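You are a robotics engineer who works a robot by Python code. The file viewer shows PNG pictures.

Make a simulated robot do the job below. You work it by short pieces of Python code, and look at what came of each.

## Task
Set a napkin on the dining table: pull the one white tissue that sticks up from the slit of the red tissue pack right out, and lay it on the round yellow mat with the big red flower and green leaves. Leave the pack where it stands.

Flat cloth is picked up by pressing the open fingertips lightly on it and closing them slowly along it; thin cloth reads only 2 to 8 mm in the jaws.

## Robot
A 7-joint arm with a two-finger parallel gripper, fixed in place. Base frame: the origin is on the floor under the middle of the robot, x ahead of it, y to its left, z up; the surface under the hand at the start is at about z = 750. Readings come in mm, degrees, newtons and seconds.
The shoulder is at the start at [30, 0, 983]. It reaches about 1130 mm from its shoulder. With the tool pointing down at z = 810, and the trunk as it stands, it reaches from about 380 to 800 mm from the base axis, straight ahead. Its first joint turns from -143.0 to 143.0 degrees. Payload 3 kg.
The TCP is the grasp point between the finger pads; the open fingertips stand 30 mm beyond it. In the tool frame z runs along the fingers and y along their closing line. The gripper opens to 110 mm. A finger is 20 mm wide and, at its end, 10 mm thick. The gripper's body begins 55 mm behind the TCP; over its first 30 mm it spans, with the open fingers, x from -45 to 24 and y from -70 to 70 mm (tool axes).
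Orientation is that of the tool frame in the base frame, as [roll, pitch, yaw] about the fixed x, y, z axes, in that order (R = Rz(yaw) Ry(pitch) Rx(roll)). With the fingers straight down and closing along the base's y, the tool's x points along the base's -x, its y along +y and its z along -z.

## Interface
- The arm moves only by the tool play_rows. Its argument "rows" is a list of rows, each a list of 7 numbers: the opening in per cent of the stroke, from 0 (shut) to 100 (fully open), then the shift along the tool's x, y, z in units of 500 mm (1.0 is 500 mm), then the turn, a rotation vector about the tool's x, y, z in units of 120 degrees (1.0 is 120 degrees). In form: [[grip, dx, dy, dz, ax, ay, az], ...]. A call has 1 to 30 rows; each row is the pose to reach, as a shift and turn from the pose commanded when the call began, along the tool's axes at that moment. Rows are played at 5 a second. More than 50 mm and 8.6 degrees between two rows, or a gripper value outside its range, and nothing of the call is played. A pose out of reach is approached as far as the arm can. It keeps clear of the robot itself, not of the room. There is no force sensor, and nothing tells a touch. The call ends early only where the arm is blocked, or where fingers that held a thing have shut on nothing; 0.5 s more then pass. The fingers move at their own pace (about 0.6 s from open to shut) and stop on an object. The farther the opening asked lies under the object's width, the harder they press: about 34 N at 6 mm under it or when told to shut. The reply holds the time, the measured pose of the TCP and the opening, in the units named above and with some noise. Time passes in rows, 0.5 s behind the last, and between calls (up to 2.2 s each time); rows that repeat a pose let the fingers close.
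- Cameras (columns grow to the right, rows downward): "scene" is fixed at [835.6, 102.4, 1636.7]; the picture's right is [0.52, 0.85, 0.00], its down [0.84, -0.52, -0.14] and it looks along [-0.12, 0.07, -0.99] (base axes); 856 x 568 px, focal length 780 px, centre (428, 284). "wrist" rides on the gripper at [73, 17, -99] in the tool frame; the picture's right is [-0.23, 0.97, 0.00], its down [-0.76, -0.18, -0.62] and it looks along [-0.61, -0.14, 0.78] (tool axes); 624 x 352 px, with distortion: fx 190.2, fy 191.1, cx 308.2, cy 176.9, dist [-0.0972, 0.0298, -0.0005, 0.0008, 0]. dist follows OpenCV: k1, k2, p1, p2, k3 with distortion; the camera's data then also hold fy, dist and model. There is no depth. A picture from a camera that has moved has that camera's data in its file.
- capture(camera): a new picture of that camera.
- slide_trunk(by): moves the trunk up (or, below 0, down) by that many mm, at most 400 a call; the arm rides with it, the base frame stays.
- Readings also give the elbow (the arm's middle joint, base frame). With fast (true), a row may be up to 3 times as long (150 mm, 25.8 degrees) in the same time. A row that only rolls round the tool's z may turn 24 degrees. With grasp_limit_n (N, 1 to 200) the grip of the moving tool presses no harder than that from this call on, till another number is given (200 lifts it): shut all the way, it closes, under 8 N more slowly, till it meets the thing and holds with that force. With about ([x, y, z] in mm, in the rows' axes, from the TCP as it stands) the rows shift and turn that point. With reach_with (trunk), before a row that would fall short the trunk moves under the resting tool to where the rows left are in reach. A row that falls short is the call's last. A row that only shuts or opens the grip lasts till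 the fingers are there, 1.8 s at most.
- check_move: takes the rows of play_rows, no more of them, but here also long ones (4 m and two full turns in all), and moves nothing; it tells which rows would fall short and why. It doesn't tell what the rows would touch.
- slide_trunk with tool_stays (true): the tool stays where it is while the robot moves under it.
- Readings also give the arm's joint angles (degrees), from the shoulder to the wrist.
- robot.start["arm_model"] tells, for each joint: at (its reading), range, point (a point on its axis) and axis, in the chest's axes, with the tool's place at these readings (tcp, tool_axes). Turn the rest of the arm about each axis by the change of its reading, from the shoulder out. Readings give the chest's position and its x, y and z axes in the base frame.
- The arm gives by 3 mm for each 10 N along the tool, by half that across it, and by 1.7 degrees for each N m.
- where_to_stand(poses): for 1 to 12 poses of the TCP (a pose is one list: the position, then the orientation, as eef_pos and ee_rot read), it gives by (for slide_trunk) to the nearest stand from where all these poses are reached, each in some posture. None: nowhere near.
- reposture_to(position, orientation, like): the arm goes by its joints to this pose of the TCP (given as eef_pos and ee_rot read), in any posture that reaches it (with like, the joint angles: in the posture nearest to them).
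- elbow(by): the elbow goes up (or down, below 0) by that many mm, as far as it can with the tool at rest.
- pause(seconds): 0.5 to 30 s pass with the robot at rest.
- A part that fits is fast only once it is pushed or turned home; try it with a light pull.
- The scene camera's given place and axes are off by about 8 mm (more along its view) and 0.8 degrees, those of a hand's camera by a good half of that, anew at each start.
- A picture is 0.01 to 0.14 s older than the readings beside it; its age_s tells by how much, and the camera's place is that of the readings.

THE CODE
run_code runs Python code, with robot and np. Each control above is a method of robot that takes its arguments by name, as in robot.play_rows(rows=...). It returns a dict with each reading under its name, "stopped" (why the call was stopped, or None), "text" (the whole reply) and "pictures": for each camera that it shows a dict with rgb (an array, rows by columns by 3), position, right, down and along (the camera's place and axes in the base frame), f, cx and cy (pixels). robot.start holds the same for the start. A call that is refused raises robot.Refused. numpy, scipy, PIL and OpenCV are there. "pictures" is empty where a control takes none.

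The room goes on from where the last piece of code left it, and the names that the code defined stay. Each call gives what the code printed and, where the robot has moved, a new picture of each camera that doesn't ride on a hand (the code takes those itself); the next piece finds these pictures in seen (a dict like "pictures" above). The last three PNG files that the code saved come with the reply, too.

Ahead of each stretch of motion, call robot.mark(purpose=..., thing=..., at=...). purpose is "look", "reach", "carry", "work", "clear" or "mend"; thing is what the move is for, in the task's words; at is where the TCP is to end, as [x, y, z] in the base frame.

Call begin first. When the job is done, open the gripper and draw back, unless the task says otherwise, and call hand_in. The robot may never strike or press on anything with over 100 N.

Request:
begin()

```text
The code runs in /workdir/runs/start0.
clock: 0.0
eef_pos: [514.2, 354.9, 973.9]
ee_rot: [-180.0, -0.1, 179.9]
width: 110.3
joint angles: [-33.2, 15.4, -2.9, 19.1, 4.7, 19.2, 34.9]
elbow: [365.5, 250.3, 1369.3]
trunk travel left (down, up): [-361.0, 129.0]
chest position: [0.3, 1.1, 1066.0]
chest axes: [[1.0, -0.0002, -0.0006], [0.0002, 1.0, -0.0001], [0.0006, 0.0001, 1.0]]
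at 0 s; pictures: scene
```

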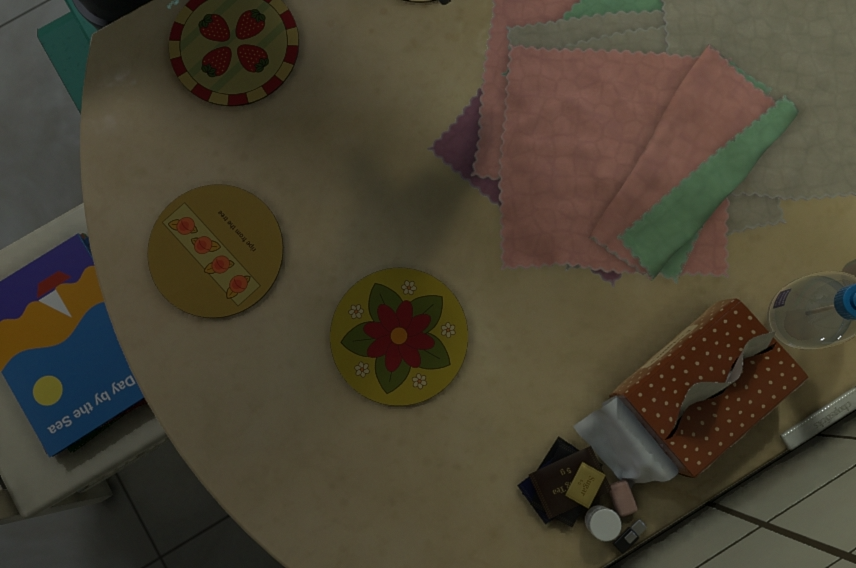

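```python
from PIL import Image
import cv2
print(robot.start.keys())
print(robot.start['arm_model'])
s=robot.start['pictures']['scene']
print({k:v for k,v in s.items() if k!='rgb'})
def bright(im,g=0.6):
    return (255*(im/255.)**g).astype(np.uint8)
im=s['rgb']
Image.fromarray(bright(im[250:568,500:856])).resize((356*3,318*3),Image.LANCZOS).save('a.png')
w=robot.capture(camera='wrist')
print(w['text'])
w0=w['pictures']['wrist']
print({k:v for k,v in w0.items() if k!='rgb'})
Image.fromarray(w0['rgb']).resize((1248,704),Image.LANCZOS).save('b.png')
```

```text
dict_keys(['stopped', 'text', 'clock', 'eef_pos', 'ee_rot', 'width', 'joint angles', 'elbow', 'trunk travel left (down, up)', 'chest position', 'chest axes', 'pictures', 'arm_model'])
{'at': [-33.23, 15.39, -2.87, 19.07, 4.72, 19.17, 34.88], 'range': [[-141.0, 141.0], [-24.0, 37.0], [-36.0, 36.0], [-17.0, 37.0], [-164.0, 164.0], [-39.0, 39.0], [-172.0, 172.0]], 'point': [[29.4, -0.1, -83.5], [76.1, 30.6, 132.8], [160.9, 90.5, 232.4], [363.8, 251.6, 302.2], [413.6, 286.3, 263.5], [513.5, 355.7, 105.2], [513.5, 355.7, 45.2]], 'axis': [[0.0006, 0.0001, -1.0], [-1.6439, 2.5095, -0.0008], [1.1592, 0.759, -1.4423], [-2.4225, 3.1708, -0.2785], [0.6924, 0.4819, -0.537], [-1.714, 2.4622, -0.0008], [0.0004, 0.0, -1.0]], 'slides': [False, False, False, False, False, False, False], 'tcp': [513.5, 355.7, -89.8], 'tool_axes': [[-1.0, 0.0007, -0.0004], [0.0007, 1.0, 0.0], [0.0004, 0.0, -1.0]]}
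{'position': array([ 835.6,  102.4, 1636.7]), 'right': array([0.5249, 0.8512, 0.    ]), 'down': array([ 0.843 , -0.5198, -0.1382]), 'along': array([-0.1176,  0.0725, -0.9904]), 'f': 780.3, 'cx': 428.0, 'cy': 284.0, 'age_s': 0.033}
taken
{'position': array([ 441.7,  373. , 1074.3]), 'right': array([2.289e-01, 9.734e-01, 4.000e-04]), 'down': array([ 0.7616, -0.1793,  0.6227]), 'along': array([ 0.6062, -0.1423, -0.7825]), 'f': 190.2, 'cx': 308.2, 'cy': 176.9, 'fy': 191.1, 'dist': array([-0.0972,  0.0298, -0.0005,  0.0008,  0.    ]), 'model': 'radial', 'age_s': 0.047}
at 0 s; pictures: a.png, b.png
```

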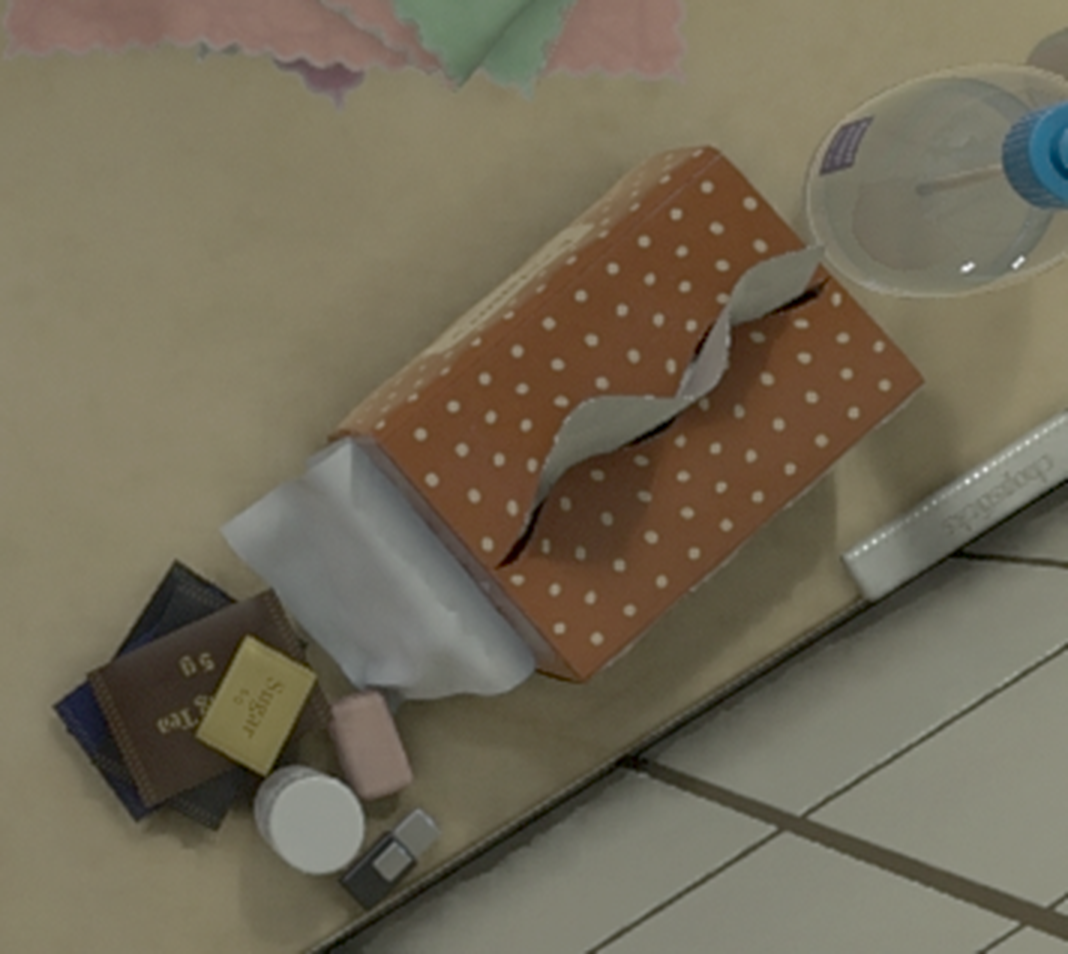

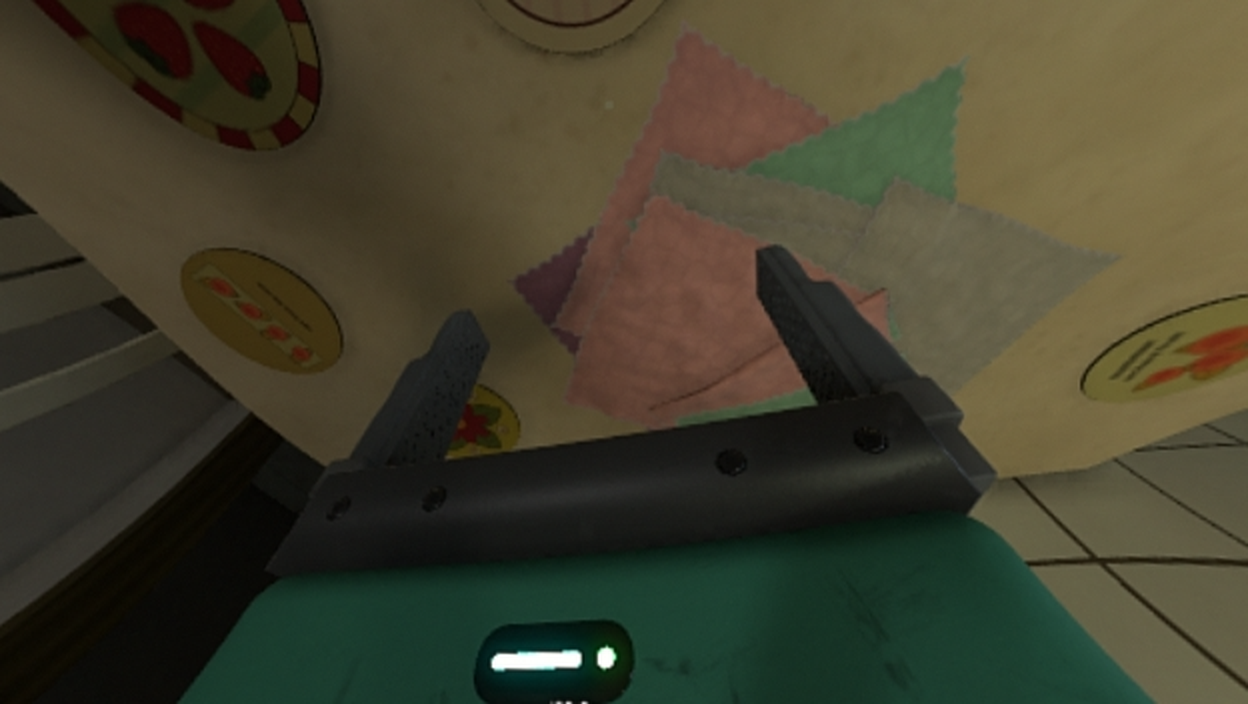

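```python
from scipy.spatial.transform import Rotation as Rot
def ray(c,u,v):
    if 'dist' in c and c['dist'] is not None:
        K=np.array([[c['f'],0,c['cx']],[0,c['fy'],c['cy']],[0,0,1]])
        p=cv2.undistortPointsIter(np.array([[[u,v]]],float),K,np.array(c['dist']),None,None,(3,100,1e-9))[0,0]
    else: p=[(u-c['cx'])/c['f'],(v-c['cy'])/c['f']]
    d=c['right']*p[0]+c['down']*p[1]+c['along']
    return np.array(c['position']),d/np.linalg.norm(d)
def hit(c,u,v,z):
    o,d=ray(c,u,v); return o+d*(z-o[2])/d[2]
def proj(c,P):
    q=np.array(P,float)-c['position']; p=np.array([q@c['right'],q@c['down'],q@c['along']])
    if 'dist' in c:
        K=np.array([[c['f'],0,c['cx']],[0,c['fy'],c['cy']],[0,0,1]])
        return cv2.projectPoints(p[None],np.zeros(3),np.zeros(3),K,np.array(c['dist']))[0][0,0]
    return np.array([c['cx']+c['f']*p[0]/p[2],c['cy']+c['f']*p[1]/p[2]])
np.set_printoptions(precision=1,suppress=True)
print('mat',hit(s,399,336,753),hit(s,330,336,753),hit(s,468,336,753))
def Z(u,v): return 500+u/3,250+v/3
for n,(u,v) in dict(c1=(714,148),c2=(924,378),c3=(584,681),c4=(368,436),s1=(500,566),s2=(826,286),t1=(820,246),t2=(730,300),t3=(680,398),t4=(580,405),t5=(535,500),b1=(660,152),b4=(330,436)).items():
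    print(n,[hit(s,*Z(u,v),z) for z in (750,800,820,860)])
print('bottle',hit(s,810,312,750),hit(s,850,302,900))
print(hit(s,433,148,750),hit(w0,257,141,750))
print(hit(s,216,251,750),hit(w0,131,155,750))
print(hit(s,511,47,755),hit(w0,327,98,755))
Image.fromarray(bright(im[280:480,640:840],0.5)).resize((1200,1200),Image.BICUBIC).save('a.png')
```

```text
mat [764.1 107.9 753. ] [723.   41.4 753. ] [805.1 174.4 753. ]
c1 [array([931.6, 459.9, 750. ]), array([926.2, 439.8, 800. ]), array([924. , 431.7, 820. ]), array([919.7, 415.6, 860. ])]
c2 [array([1044.7,  477.4,  750. ]), array([1032.9,  456.2,  800. ]), array([1028.2,  447.8,  820. ]), array([1018.8,  430.9,  860. ])]
c3 [array([1069.5,  305.6,  750. ]), array([1056.3,  294.2,  800. ]), array([1051.1,  289.6,  820. ]), array([1040.5,  280.4,  860. ])]
c4 [array([952.9, 287.3, 750. ]), array([946.3, 276.9, 800. ]), array([943.6, 272.7, 820. ]), array([938.4, 264.4, 860. ])]
s1 [array([1018.6,  302.6,  750. ]), array([1008.3,  291.3,  800. ]), array([1004.1,  286.8,  820. ]), array([995.9, 277.8, 860. ])]
s2 [array([997., 466., 750.]), array([987.9, 445.5, 800. ]), array([984.3, 437.3, 820. ]), array([977. , 420.9, 860. ])]
t1 [array([983.5, 472.8, 750. ]), array([975.1, 451.9, 800. ]), array([971.8, 443.5, 820. ]), array([965.1, 426.8, 860. ])]
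t2 [array([982.3, 432. , 750. ]), array([974.1, 413.4, 800. ]), array([970.7, 406. , 820. ]), array([964.1, 391.1, 860. ])]
t3 [array([1002.7,  395. ,  750. ]), array([993.3, 378.5, 800. ]), array([989.5, 371.9, 820. ]), array([981.9, 358.7, 860. ])]
t4 [array([985.1, 361.5, 750. ]), array([976.7, 346.9, 800. ]), array([973.3, 341.1, 820. ]), array([966.6, 329.4, 860. ])]
t5 [array([1005.4,  327.3,  750. ]), array([995.8, 314.7, 800. ]), array([992. , 309.6, 820. ]), array([984.3, 299.4, 860. ])]
b1 [array([922. , 441.5, 750. ]), array([917.2, 422.4, 800. ]), array([915.2, 414.8, 820. ]), array([911.3, 399.5, 860. ])]
b4 [array([945.4, 275.2, 750. ]), array([939.2, 265.5, 800. ]), array([936.8, 261.6, 820. ]), array([931.8, 253.8, 860. ])]
bottle [986.7 521.6 750. ] [973.3 488.6 900. ]
[596.  257.1 750. ] [585.5 238.6 750. ]
[569.1 -20.8 750. ] [548.7 -40.6 750. ]
[540.1 400.7 755. ] [536.4 382.4 755. ]
at 0 s; pictures: a.png
```

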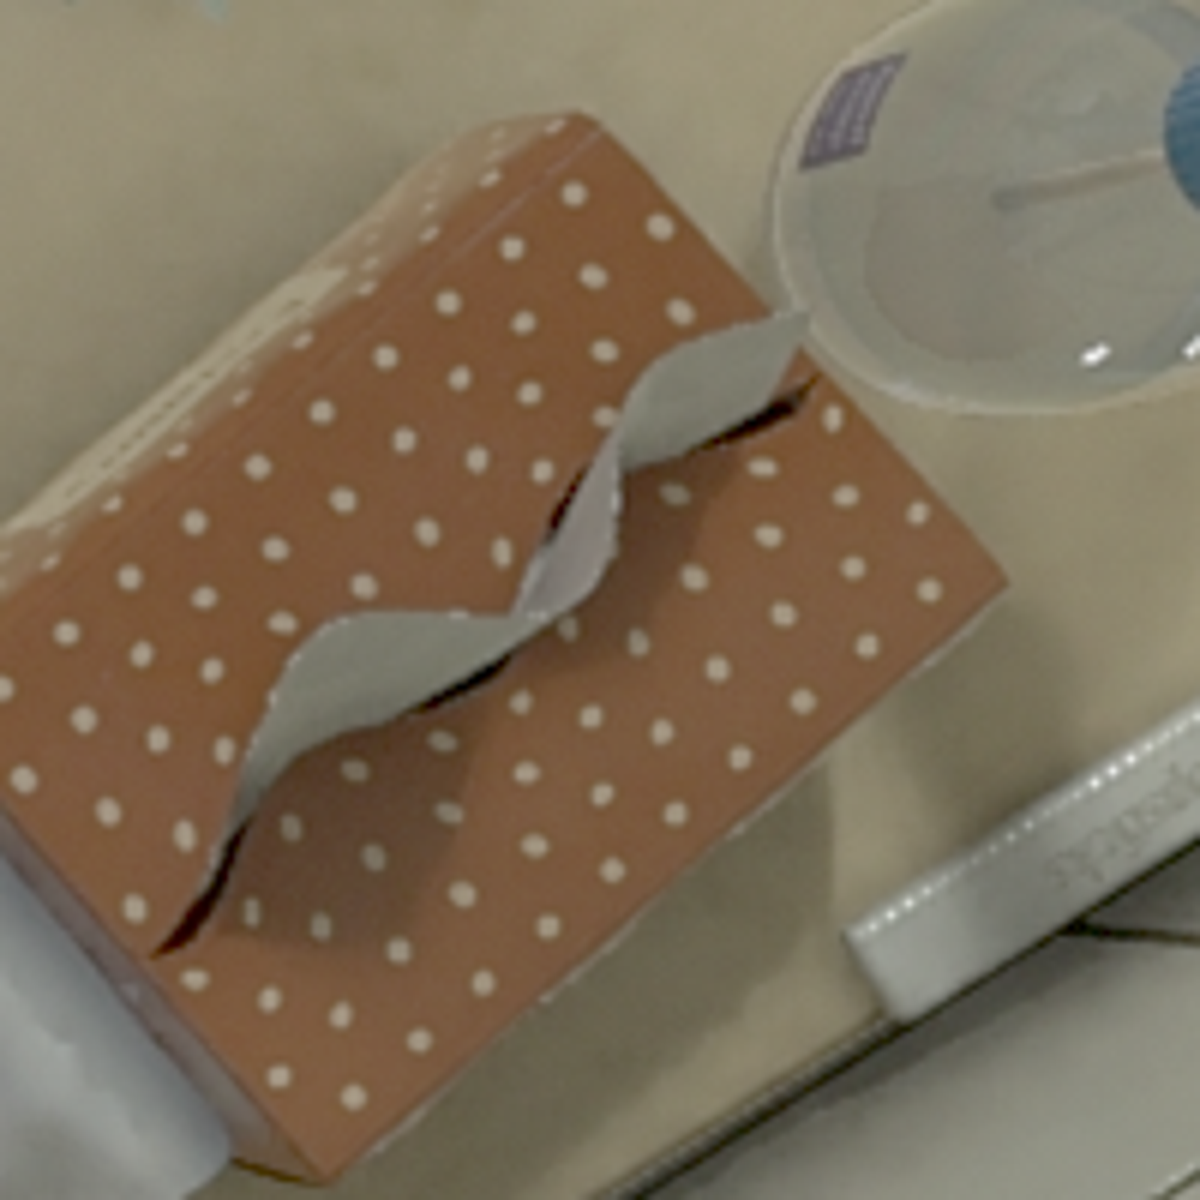

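```python
def Rof(rpy): return Rot.from_euler('xyz',rpy,degrees=True).as_matrix()
def rpy(R): return Rot.from_matrix(R).as_euler('xyz',degrees=True)
def Rtool(az,tilt,roll):
    # tilt from straight down toward azimuth az ; roll about tool z
    R0=np.diag([-1.,1,-1])
    return Rot.from_euler('z',az,degrees=True).as_matrix()@Rot.from_euler('y',-tilt,degrees=True).as_matrix()@R0@Rot.from_euler('z',roll,degrees=True).as_matrix()
for tilt in (0,30,45,60,75,90):
    for roll in (0,90):
        R=Rtool(20,tilt,roll)
        try:
            r=robot.where_to_stand(poses=[[980,360,850]+list(rpy(R))])
            print(tilt,roll,r['text'])
        except Exception as e: print(tilt,roll,e)
```

```text
0 0 by: None
0 90 by: None
30 0 by: None
30 90 by: None
45 0 by: None
45 90 by: None
60 0 by: None
60 90 by: None
75 0 by: None
75 90 by: None
solution.py:74: UserWarning: Gimbal lock detected. Setting third angle to zero since it is not possible to uniquely determine all angles.
90 0 by: None
90 90 by: None
at 0 s; pictures: scene
```

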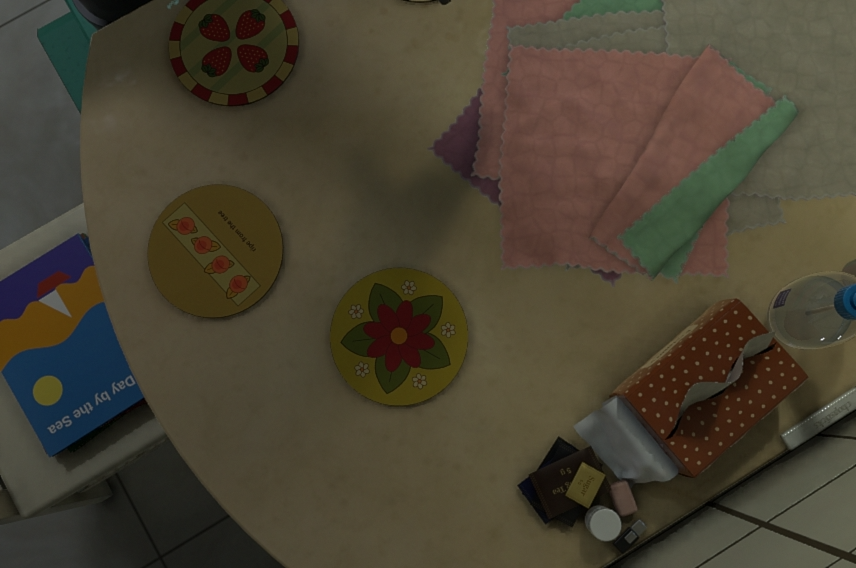

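```python
am=robot.start['arm_model']
AT=np.array(am['at']);RG=np.array(am['range']);PT=np.array(am['point']);AX=np.array(am['axis'])
def fk(q,chest=np.array([0.3,1.1,1066.]),pts=False):
    R=np.eye(3);t=np.zeros(3);P=[]
    for i in range(7):
        P.append(R@PT[i]+t+chest)
        Ri=Rot.from_rotvec(AX[i]*np.radians(q[i]-AT[i])).as_matrix()
        ti=PT[i]-Ri@PT[i]
        t=R@ti+t;R=R@Ri
    p=R@np.array(am['tcp'])+t+chest; Rt=R@np.array(am['tool_axes']).T
    return (p,Rt,P) if pts else (p,Rt)
print(fk(AT))
from scipy.optimize import minimize,least_squares
rng=np.random.default_rng(0)
for dz in (0,-150,-300,-360):
  for tilt in (0,30,45,60,75,90):
    best=None
    for k in range(4):
        q0=AT.copy();q0[1]=rng.uniform(15,35);q0[3]=rng.uniform(-10,15);q0[5]=rng.uniform(-10,20)
        ch=np.array([0.3,1.1,1066.+dz])
        cons=[{'type':'eq','fun':lambda q:(fk(q,ch)[0][2]-850)/100},{'type':'eq','fun':lambda q:(np.degrees(np.arccos(np.clip(-fk(q,ch)[1][2,2],-1,1)))-max(tilt,1))/30}]
        r=minimize(lambda q:-np.hypot(*fk(q,ch)[0][:2])/10,q0,bounds=RG,constraints=cons,method='SLSQP')
        if r.success and (best is None or r.fun<best.fun):best=r
    if best is not None: print(dz,tilt,round(-best.fun*10),best.x)
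```

```text
(array([513.8, 356.8, 976.2]), array([[-1.,  0.,  0.],
       [ 0.,  1.,  0.],
       [-0.,  0., -1.]]))
0 0 740 [-0.9 28.2 -0.5  1.   0.1 30.1 35. ]
0 30 827 [-0.9 29.  -0.5  1.   0.  19.7 34.9]
0 45 858 [-0.8 29.9 -0.5  1.   0.  13.8 34.9]
0 60 875 [-0.8 31.1 -0.5  1.  -0.   7.6 34.9]
0 75 873 [-0.8 32.6 -0.5  1.  -0.   1.1 34.8]
0 90 852 [-0.8 34.2 -0.5  1.  -0.2 -5.6 34.8]
-150 0 758 [-0.9 23.9 -0.5  1.   0.3 34.5 35. ]
-150 30 851 [-0.9 24.6 -0.5  1.   0.3 24.1 35. ]
-150 45 890 [-0.9 25.5 -0.5  1.   0.2 18.2 34.9]
-150 60 916 [-0.9 26.7 -0.5  1.   0.1 12.  34.9]
-150 75 926 [-0.8 28.  -0.3  1.   2.3  5.6 34.9]
-150 90 919 [-0.9 29.5 -0.5  1.   0.  -0.8 34.8]
-300 0 742 [-0.9 19.6 -0.5  1.   0.6 38.8 35. ]
-300 30 841 [-0.9 20.3 -0.5  1.   0.5 28.4 35. ]
-300 45 887 [-0.9 21.2 -0.5  1.   0.4 22.5 34.9]
-300 60 922 [-0.9 22.4 -0.5  1.   0.3 16.3 34.9]
-300 75 943 [-0.9 23.7 -0.5  1.   0.2 10.  34.9]
-300 90 948 [-0.9 25.2 -0.5  1.   0.   3.5 34.9]
-360 0 724 [-0.9 16.7 -0.5  3.   0.7 39.  35. ]
-360 30 827 [-0.9 18.6 -0.5  1.   0.6 30.1 35. ]
-360 45 876 [-0.9 19.5 -0.5  1.   0.5 24.2 35. ]
-360 60 915 [-0.9 20.7 -0.5  1.   0.4 18.  34.9]
-360 75 940 [-0.9 22.  -0.5  1.   0.3 11.7 34.9]
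-360 90 950 [-0.8 23.4 -0.3  1.   2.4  5.2 34.9]
at 0 s; pictures: none, as the robot has not moved
```

```python
import warnings; warnings.filterwarnings('ignore')
az=20.5
for tilt in (0,30,45,60,75,88):
    R=Rtool(az,tilt,0)
    lo,hi=600,1150;by=None
    while hi-lo>8:
        m=(lo+hi)/2
        p=[30+m*np.cos(np.radians(az)),m*np.sin(np.radians(az)),850]
        r=robot.where_to_stand(poses=[p+list(rpy(R))])
        if r.get('by') is None: hi=m
        else: lo=m;by=r['by']
    print(tilt,lo,by,r['text'])
Image.fromarray(bright(im,0.55)).resize((1712,1136),Image.LANCZOS).save('a.png')
Image.fromarray(bright(w0['rgb'],0.55)).resize((1872,1056),Image.LANCZOS).save('b.png')
```

```text
0 771.875 0.0 by: None
30 892.1875 -100.0 by: None
45 939.453125 -100.0 by: -100.0
60 973.828125 -100.0 by: -100.0
75 999.609375 -200.0 by: -200.0
88 1003.90625 -200.0 by: None
at 0 s; pictures: scene, a.png, b.png
```

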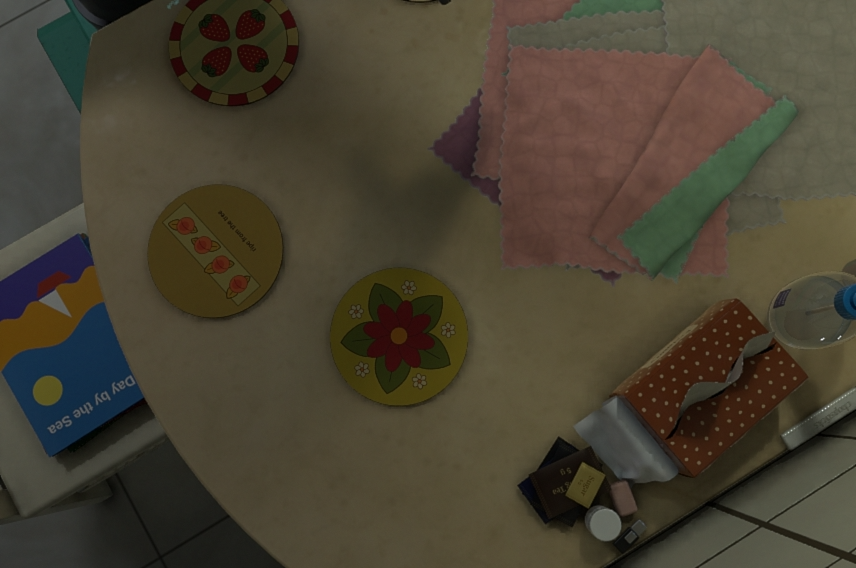

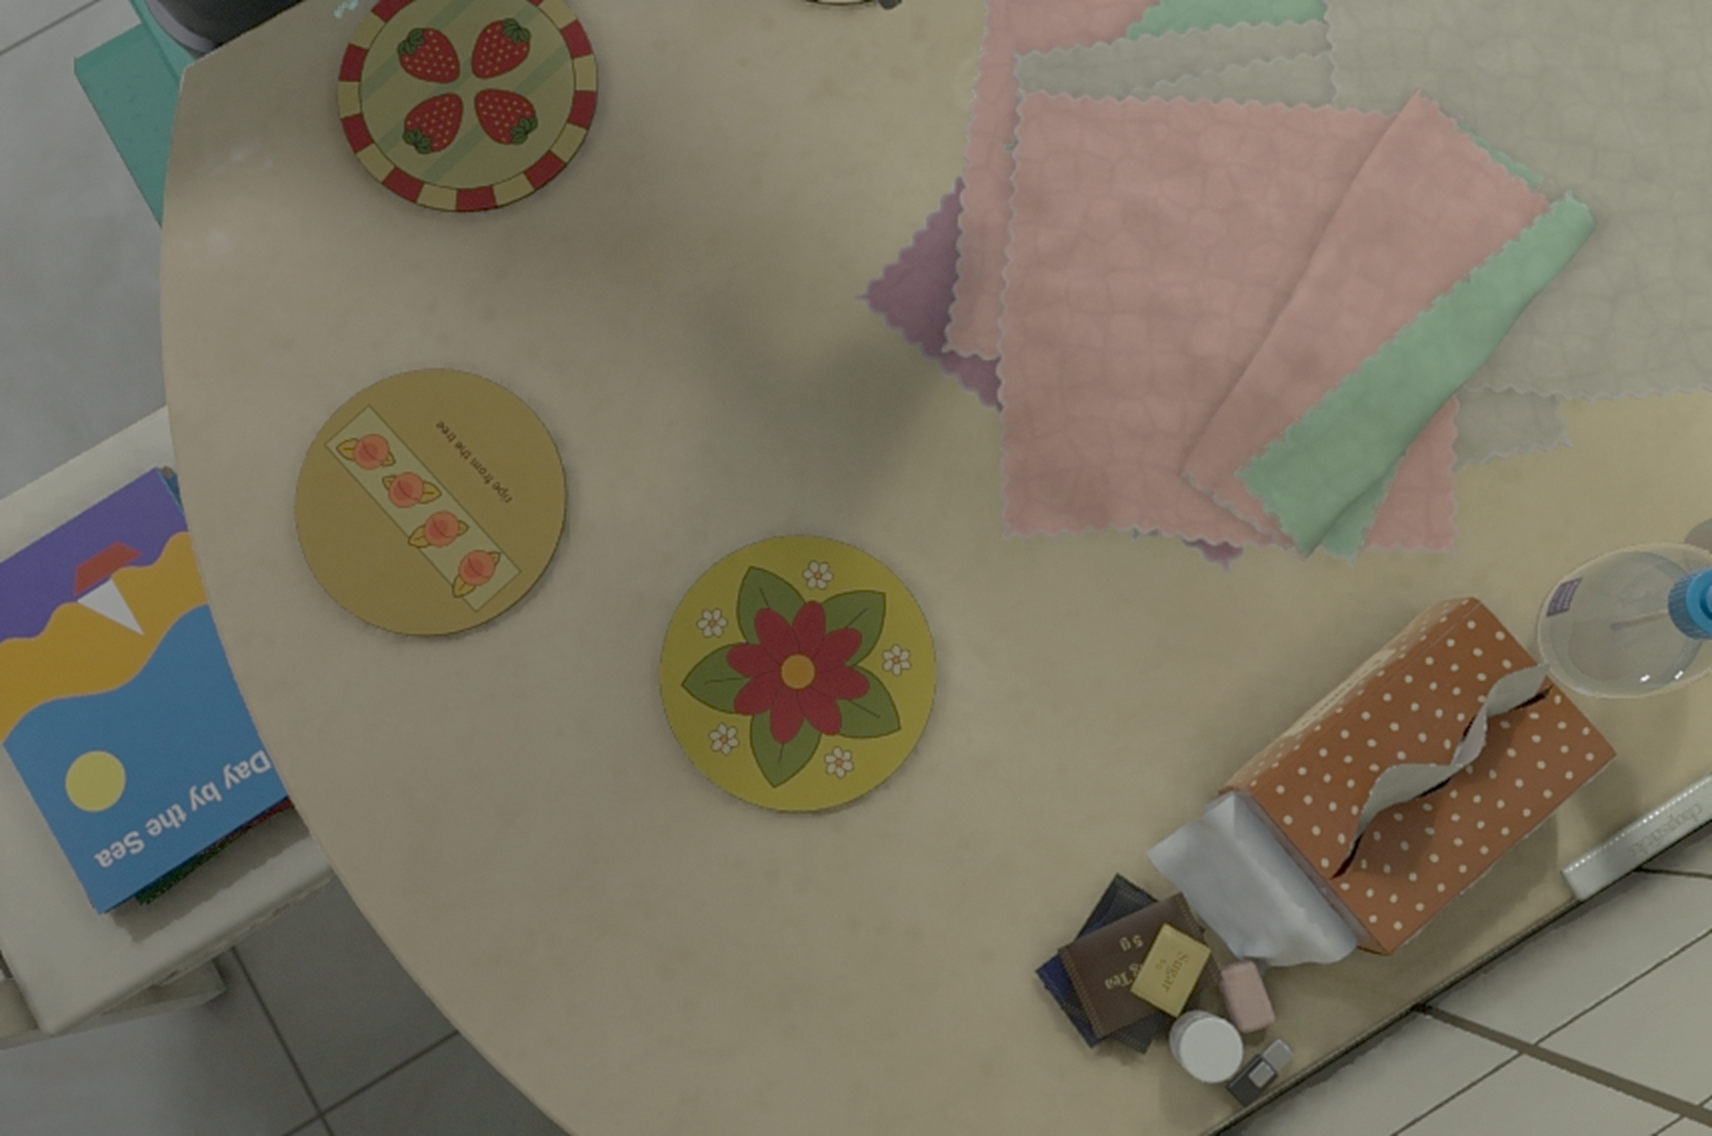

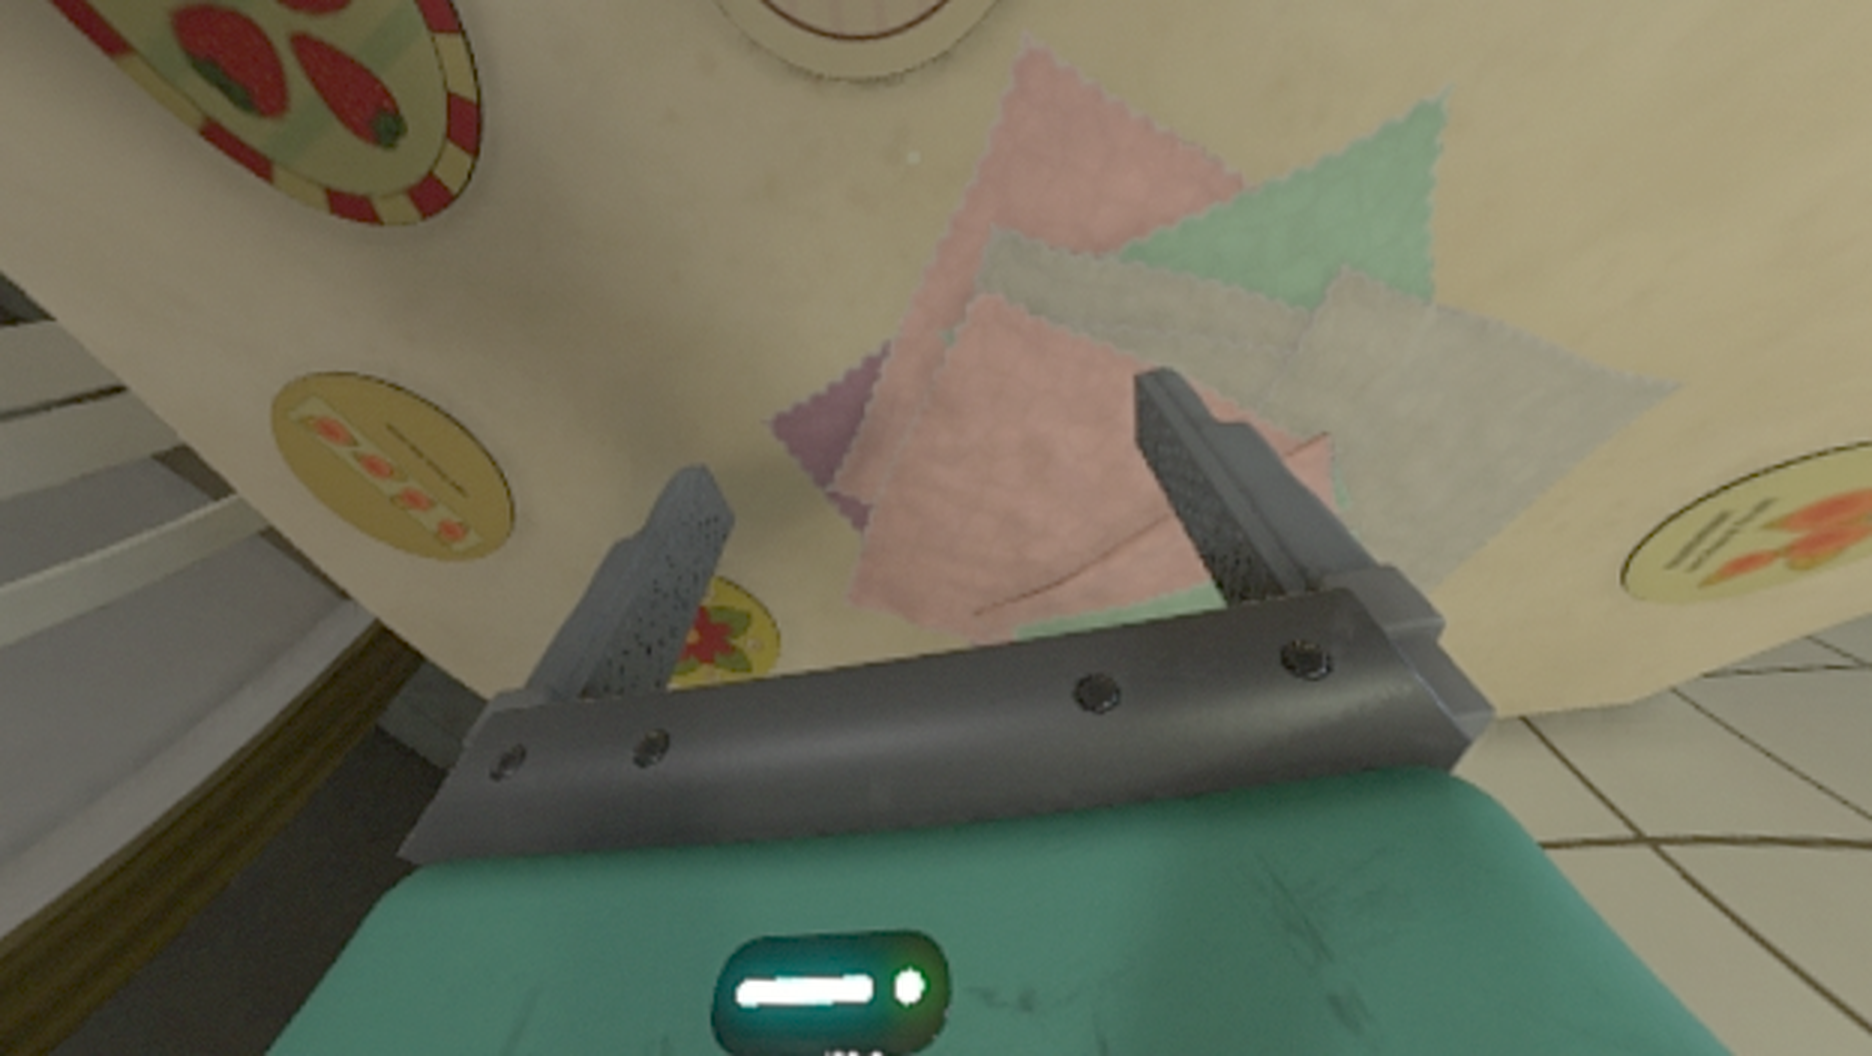

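```python
cur_p=np.array(robot.start['eef_pos'],float);cur_R=Rof(robot.start['ee_rot'])
def rows_for(poses,p0=None,R0=None):
    p0=cur_p if p0 is None else p0;R0=cur_R if R0 is None else R0
    out=[]
    for g,p,R in poses:
        d=R0.T@(np.array(p)-p0)/500; a=Rot.from_matrix(R0.T@R).as_rotvec(degrees=True)/120
        out.append([float(g)]+[float(x) for x in d]+[float(x) for x in a])
    return out
print(Rtool(19,60,-90).round(2).tolist())
def pol(m,az,z): return np.array([30+m*np.cos(np.radians(az)),m*np.sin(np.radians(az)),z])
R=Rtool(19,60,-90)
r=robot.check_move(rows=rows_for([(60,pol(800,19,1050),R),(60,pol(1050,19,1000),R)]))
print({k:v for k,v in r.items() if k!='pictures'})
r=robot.check_move(rows=rows_for([(60,pol(800,19,1050),R),(60,pol(900,19,1000),R)]))
print({k:v for k,v in r.items() if k!='pictures'})
print(hit(s,92,35,750),hit(s,150,2,750))
```

```text
[[0.33, -0.47, 0.82], [-0.95, -0.16, 0.28], [-0.0, -0.87, -0.5]]
{'stopped': None, 'text': "would fall short: row 2 (row 2: the arm can't take that pose from this posture; short by 77.0 mm and 0.0 degrees; no clear posture reaches the last pose from here; with reach_with the robot looks for a place from which the rows are in reach)", 'would fall short': "row 2 (row 2: the arm can't take that pose from this posture; short by 77.0 mm and 0.0 degrees; no clear posture reaches the last pose from here; with reach_with the robot looks for a place from which the rows are in reach)"}
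{'stopped': None, 'text': 'every row is in reach', 'every row is in reach': ''}
[261.6 -17.7 750. ] [261.2  61.9 750. ]
at 0 s; pictures: scene
```

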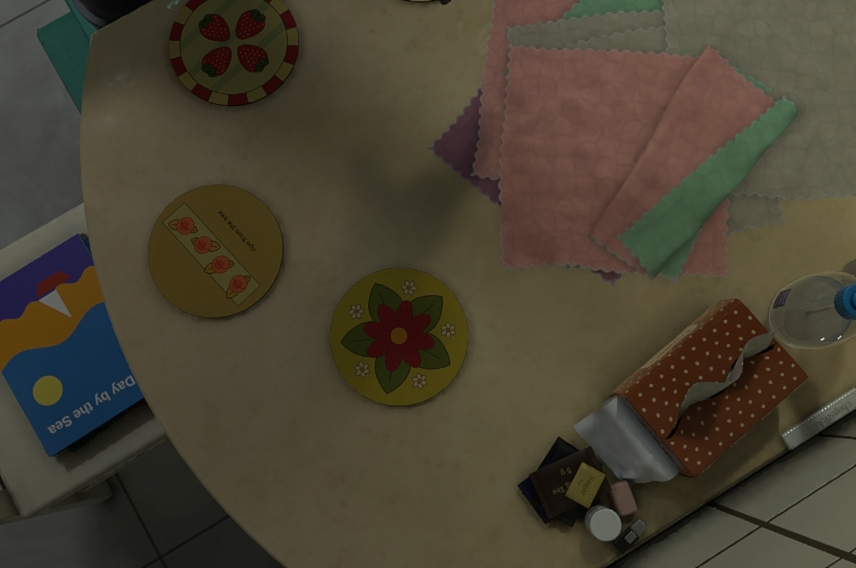

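```python
def ok(poses):
    r=robot.check_move(rows=rows_for(poses)); return 'every row' in r['text']
for tilt in (40,50,55,60,65,70,80):
    R=Rtool(19,tilt,-90);out=[]
    for z in (850,900,950,1000,1050,1100,1150,1200):
        lo,hi=840,1050
        while hi-lo>4:
            m=(lo+hi)/2
            if ok([(60,pol(780,19,1000),R),(60,pol(m,19,z),R)]): lo=m
            else: hi=m
        out.append(round(lo))
    print(tilt,out)
```

```text
40 [919, 922, 925, 922, 915, 906, 892, 876]
50 [945, 948, 952, 952, 948, 942, 929, 915]
55 [952, 961, 965, 965, 961, 955, 945, 935]
60 [961, 968, 975, 975, 975, 919, 961, 952]
65 [840, 840, 840, 840, 840, 840, 840, 840]
70 [971, 981, 988, 988, 984, 978, 961, 896]
80 [965, 984, 994, 1001, 1004, 1001, 998, 988]
at 0 s; pictures: scene
```

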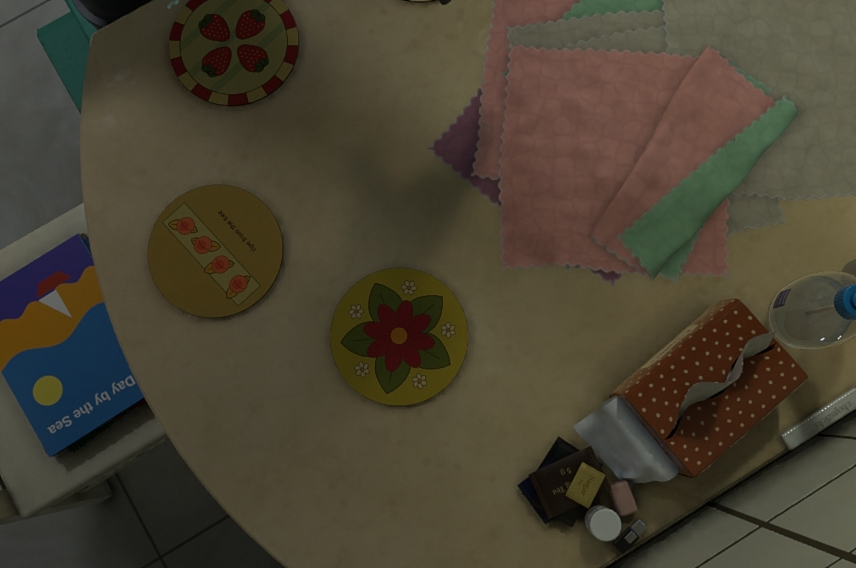

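```python
from scipy.spatial.transform import Slerp
cur_g=100.
def ease(t,a=0.2):
    # trapezoid speed profile
    v=1/(1-a)
    if t<a: return v*t*t/(2*a)
    if t>1-a: return 1-v*(1-t)**2/(2*a)
    return v*(t-a/2)
def line(g,p,R,n,a=0.2):
    sl=Slerp([0,1],Rot.from_matrix([cur_R,R]))
    out=[]
    for i in range(1,n+1):
        t=min(1,max(0,ease(i/n,a)))
        out.append((cur_g+(g-cur_g)*t,cur_p+(np.array(p)-cur_p)*t,sl(t).as_matrix()))
    return out
def play(poses,**kw):
    global cur_p,cur_R,cur_g,last
    r=robot.play_rows(rows=rows_for(poses),**kw); last=r
    print(r['text'])
    cur_g,cur_p,cur_R=poses[-1][0],np.array(poses[-1][1],float),poses[-1][2]
    if r['stopped']:
        print('STOPPED',r['stopped']);cur_p=np.array(r['eef_pos'],float);cur_R=Rof(r['ee_rot'])
    print('aim',cur_p,rpy(cur_R))
    return r
W=[]
def shot(name='b.png',sc=3):
    c=robot.capture(camera='wrist')['pictures']['wrist'];W.append(c)
    Image.fromarray(bright(c['rgb'],0.6)).resize((624*sc,352*sc),Image.LANCZOS).save(name);return c
P1=pol(860,19,1045);R1=Rtool(19,45,-90)
ps=line(55,P1,R1,19)
ck=robot.check_move(rows=rows_for(ps));print(ck['text'])
if 'every row' in ck['text']:
    robot.mark(purpose='reach',thing='white tissue',at=[float(x) for x in P1])
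    play(ps);shot()
```

```text
every row is in reach
clock: 4.8
eef_pos: [844.8, 281.5, 1049.0]
ee_rot: [-134.9, 0.1, -70.7]
width: 61.1
joint angles: [-26.6, 20.5, 5.7, 11.7, -4.1, 8.7, -91.9]
elbow: [478.6, 156.9, 1308.6]
joints allow a turn about the tool's z of: [280.0, -80.0]
trunk travel left (down, up): [-361.0, 129.0]
chest position: [0.4, 1.0, 1066.0]
chest axes: [[1.0, -0.0001, -0.0007], [0.0001, 1.0, 0.0], [0.0007, 0.0, 1.0]]
aim [ 843.1  280.  1045. ] [-135.    0.  -71.]
at 5 s; pictures: scene, b.png
```

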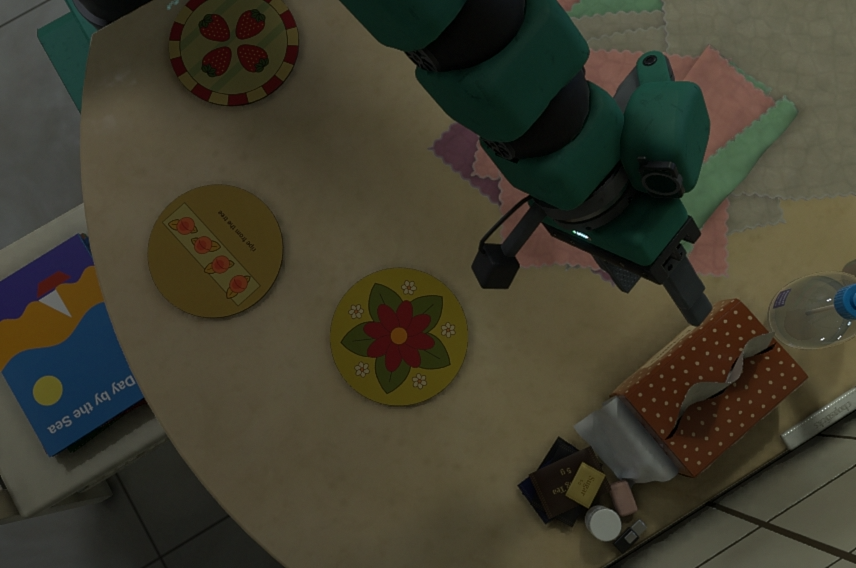

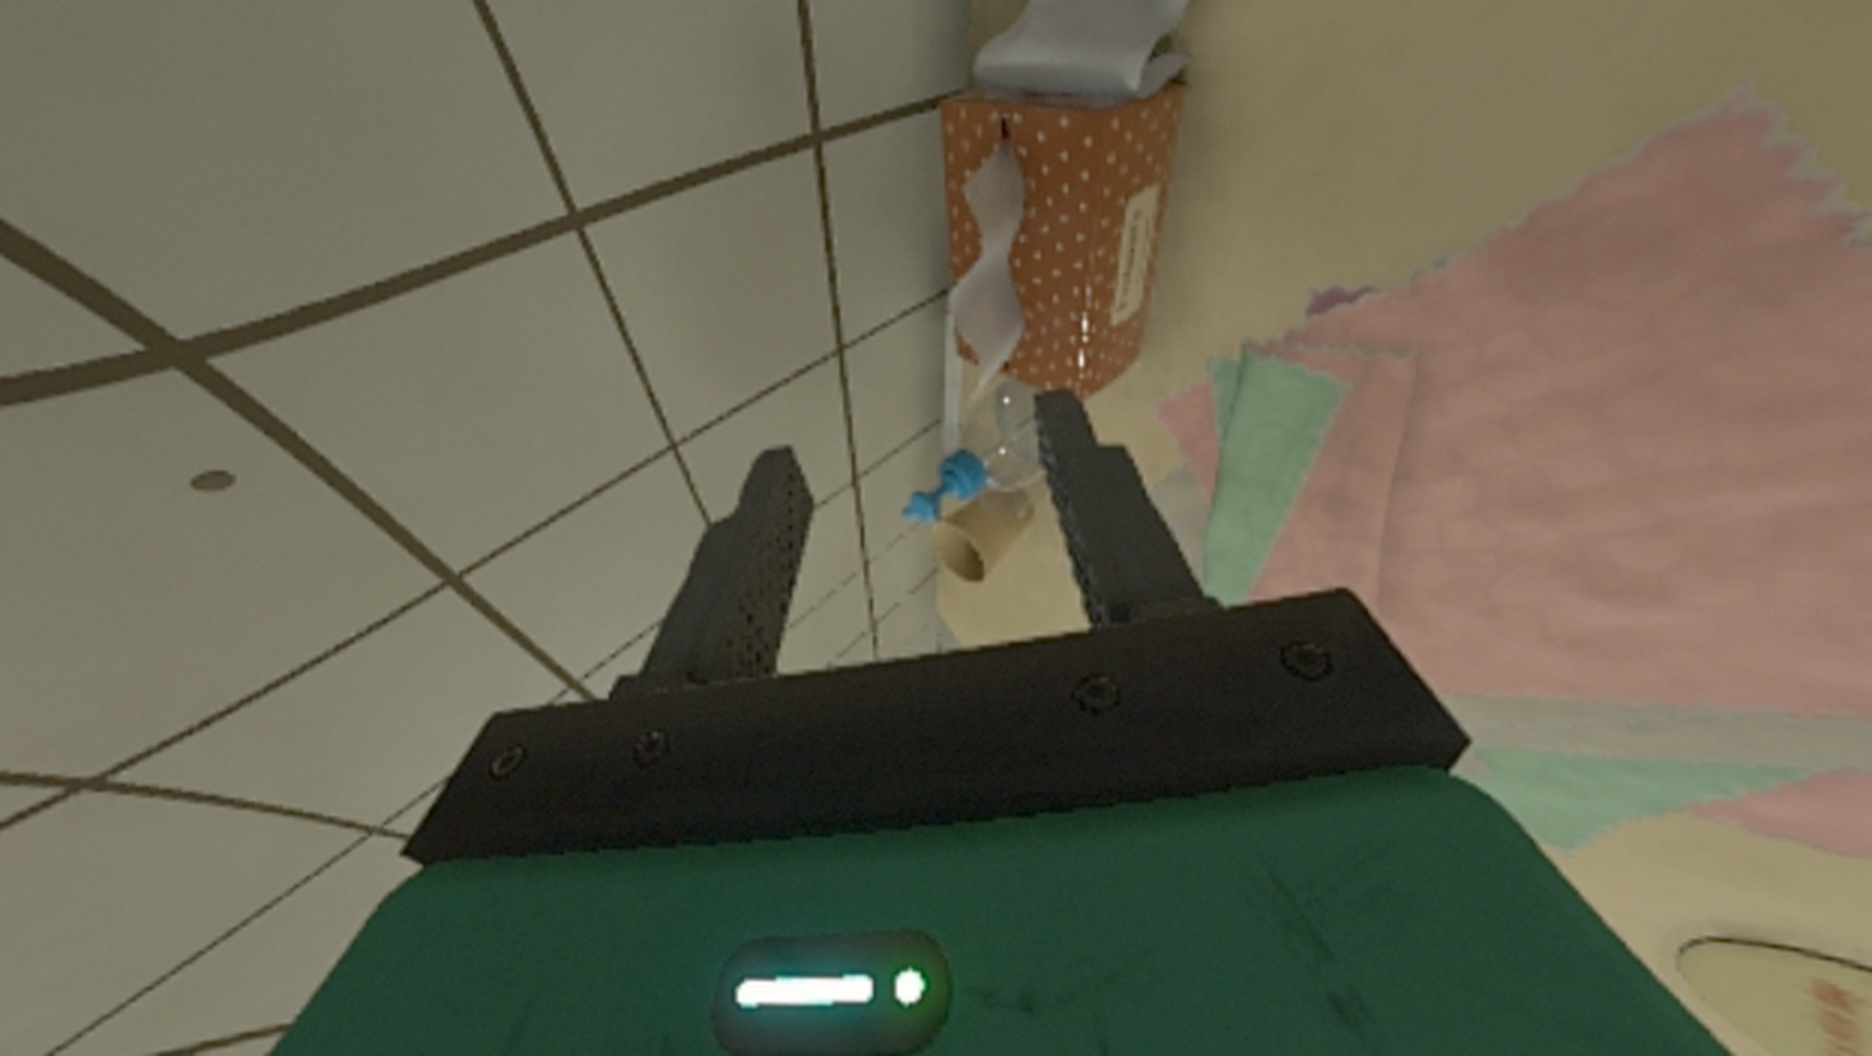

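```python
s1=seen['scene']
def avg(cam,n=6):
    cs=[robot.capture(camera=cam)['pictures'][cam] for _ in range(n)]
    c=dict(cs[-1]);c['rgb']=np.mean([x['rgb'] for x in cs],axis=0)
    for k in ('position','right','down','along'): c[k]=np.mean([x[k] for x in cs],axis=0)
    return c
from PIL import ImageDraw
def crop(c,u0,v0,u1,v1,sc,name,g=0.6,pts=None,step=10):
    I=Image.fromarray(bright(c['rgb'][v0:v1,u0:u1],g)).resize(((u1-u0)*sc,(v1-v0)*sc),Image.BICUBIC)
    d=ImageDraw.Draw(I)
    for u in range((u0//step+1)*step,u1,step):
        x=(u-u0+.5)*sc;d.line([x,0,x,8],fill='yellow');d.text((x-8,10),str(u),fill='yellow')
    for v in range((v0//step+1)*step,v1,step):
        y=(v-v0+.5)*sc;d.line([0,y,8,y],fill='yellow');d.text((10,y-5),str(v),fill='yellow')
    for p in pts or []:
        x,y=(p[0]-u0+.5)*sc,(p[1]-v0+.5)*sc;d.ellipse([x-3,y-3,x+3,y+3],outline='cyan')
    I.save(name)
w1=avg('wrist');s1=avg('scene')
print(w1['position'],W[-1]['position'])
crop(w1,290,0,430,150,8,'a.png')
crop(s1,570,250,830,500,5,'b.png',0.5)
def tri(obs):
    A=np.zeros((3,3));b=np.zeros(3)
    for c,u,v in obs:
        o,d=ray(c,u,v);M=np.eye(3)-np.outer(d,d);A+=M;b+=M@o
    P=np.linalg.solve(A,b)
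    return P,[ (proj(c,P)-[u,v]).round(1).tolist() for c,u,v in obs]
print(tri([(s,*Z(500,566)),(w1,1003/3,116/3)]))
print(tri([(s,*Z(584,681)),(w1,942/3,100/3)]))
print(tri([(s,*Z(820,246)),(w1,975/3,398/3)]))
```

```text
[ 790.5  185.6 1106.2] [ 790.5  185.6 1106.2]
(array([1005.5,  284.6,  815.6]), [[-2.3, 2.1], [-0.1, 2.3]])
(array([1053.5,  287.2,  812.3]), [[-3.1, 2.6], [-0.1, 2.7]])
(array([963.7, 421. , 872.3]), [[-0.2, 1.0], [0.2, 0.5]])
at 5 s; pictures: a.png, b.png
```

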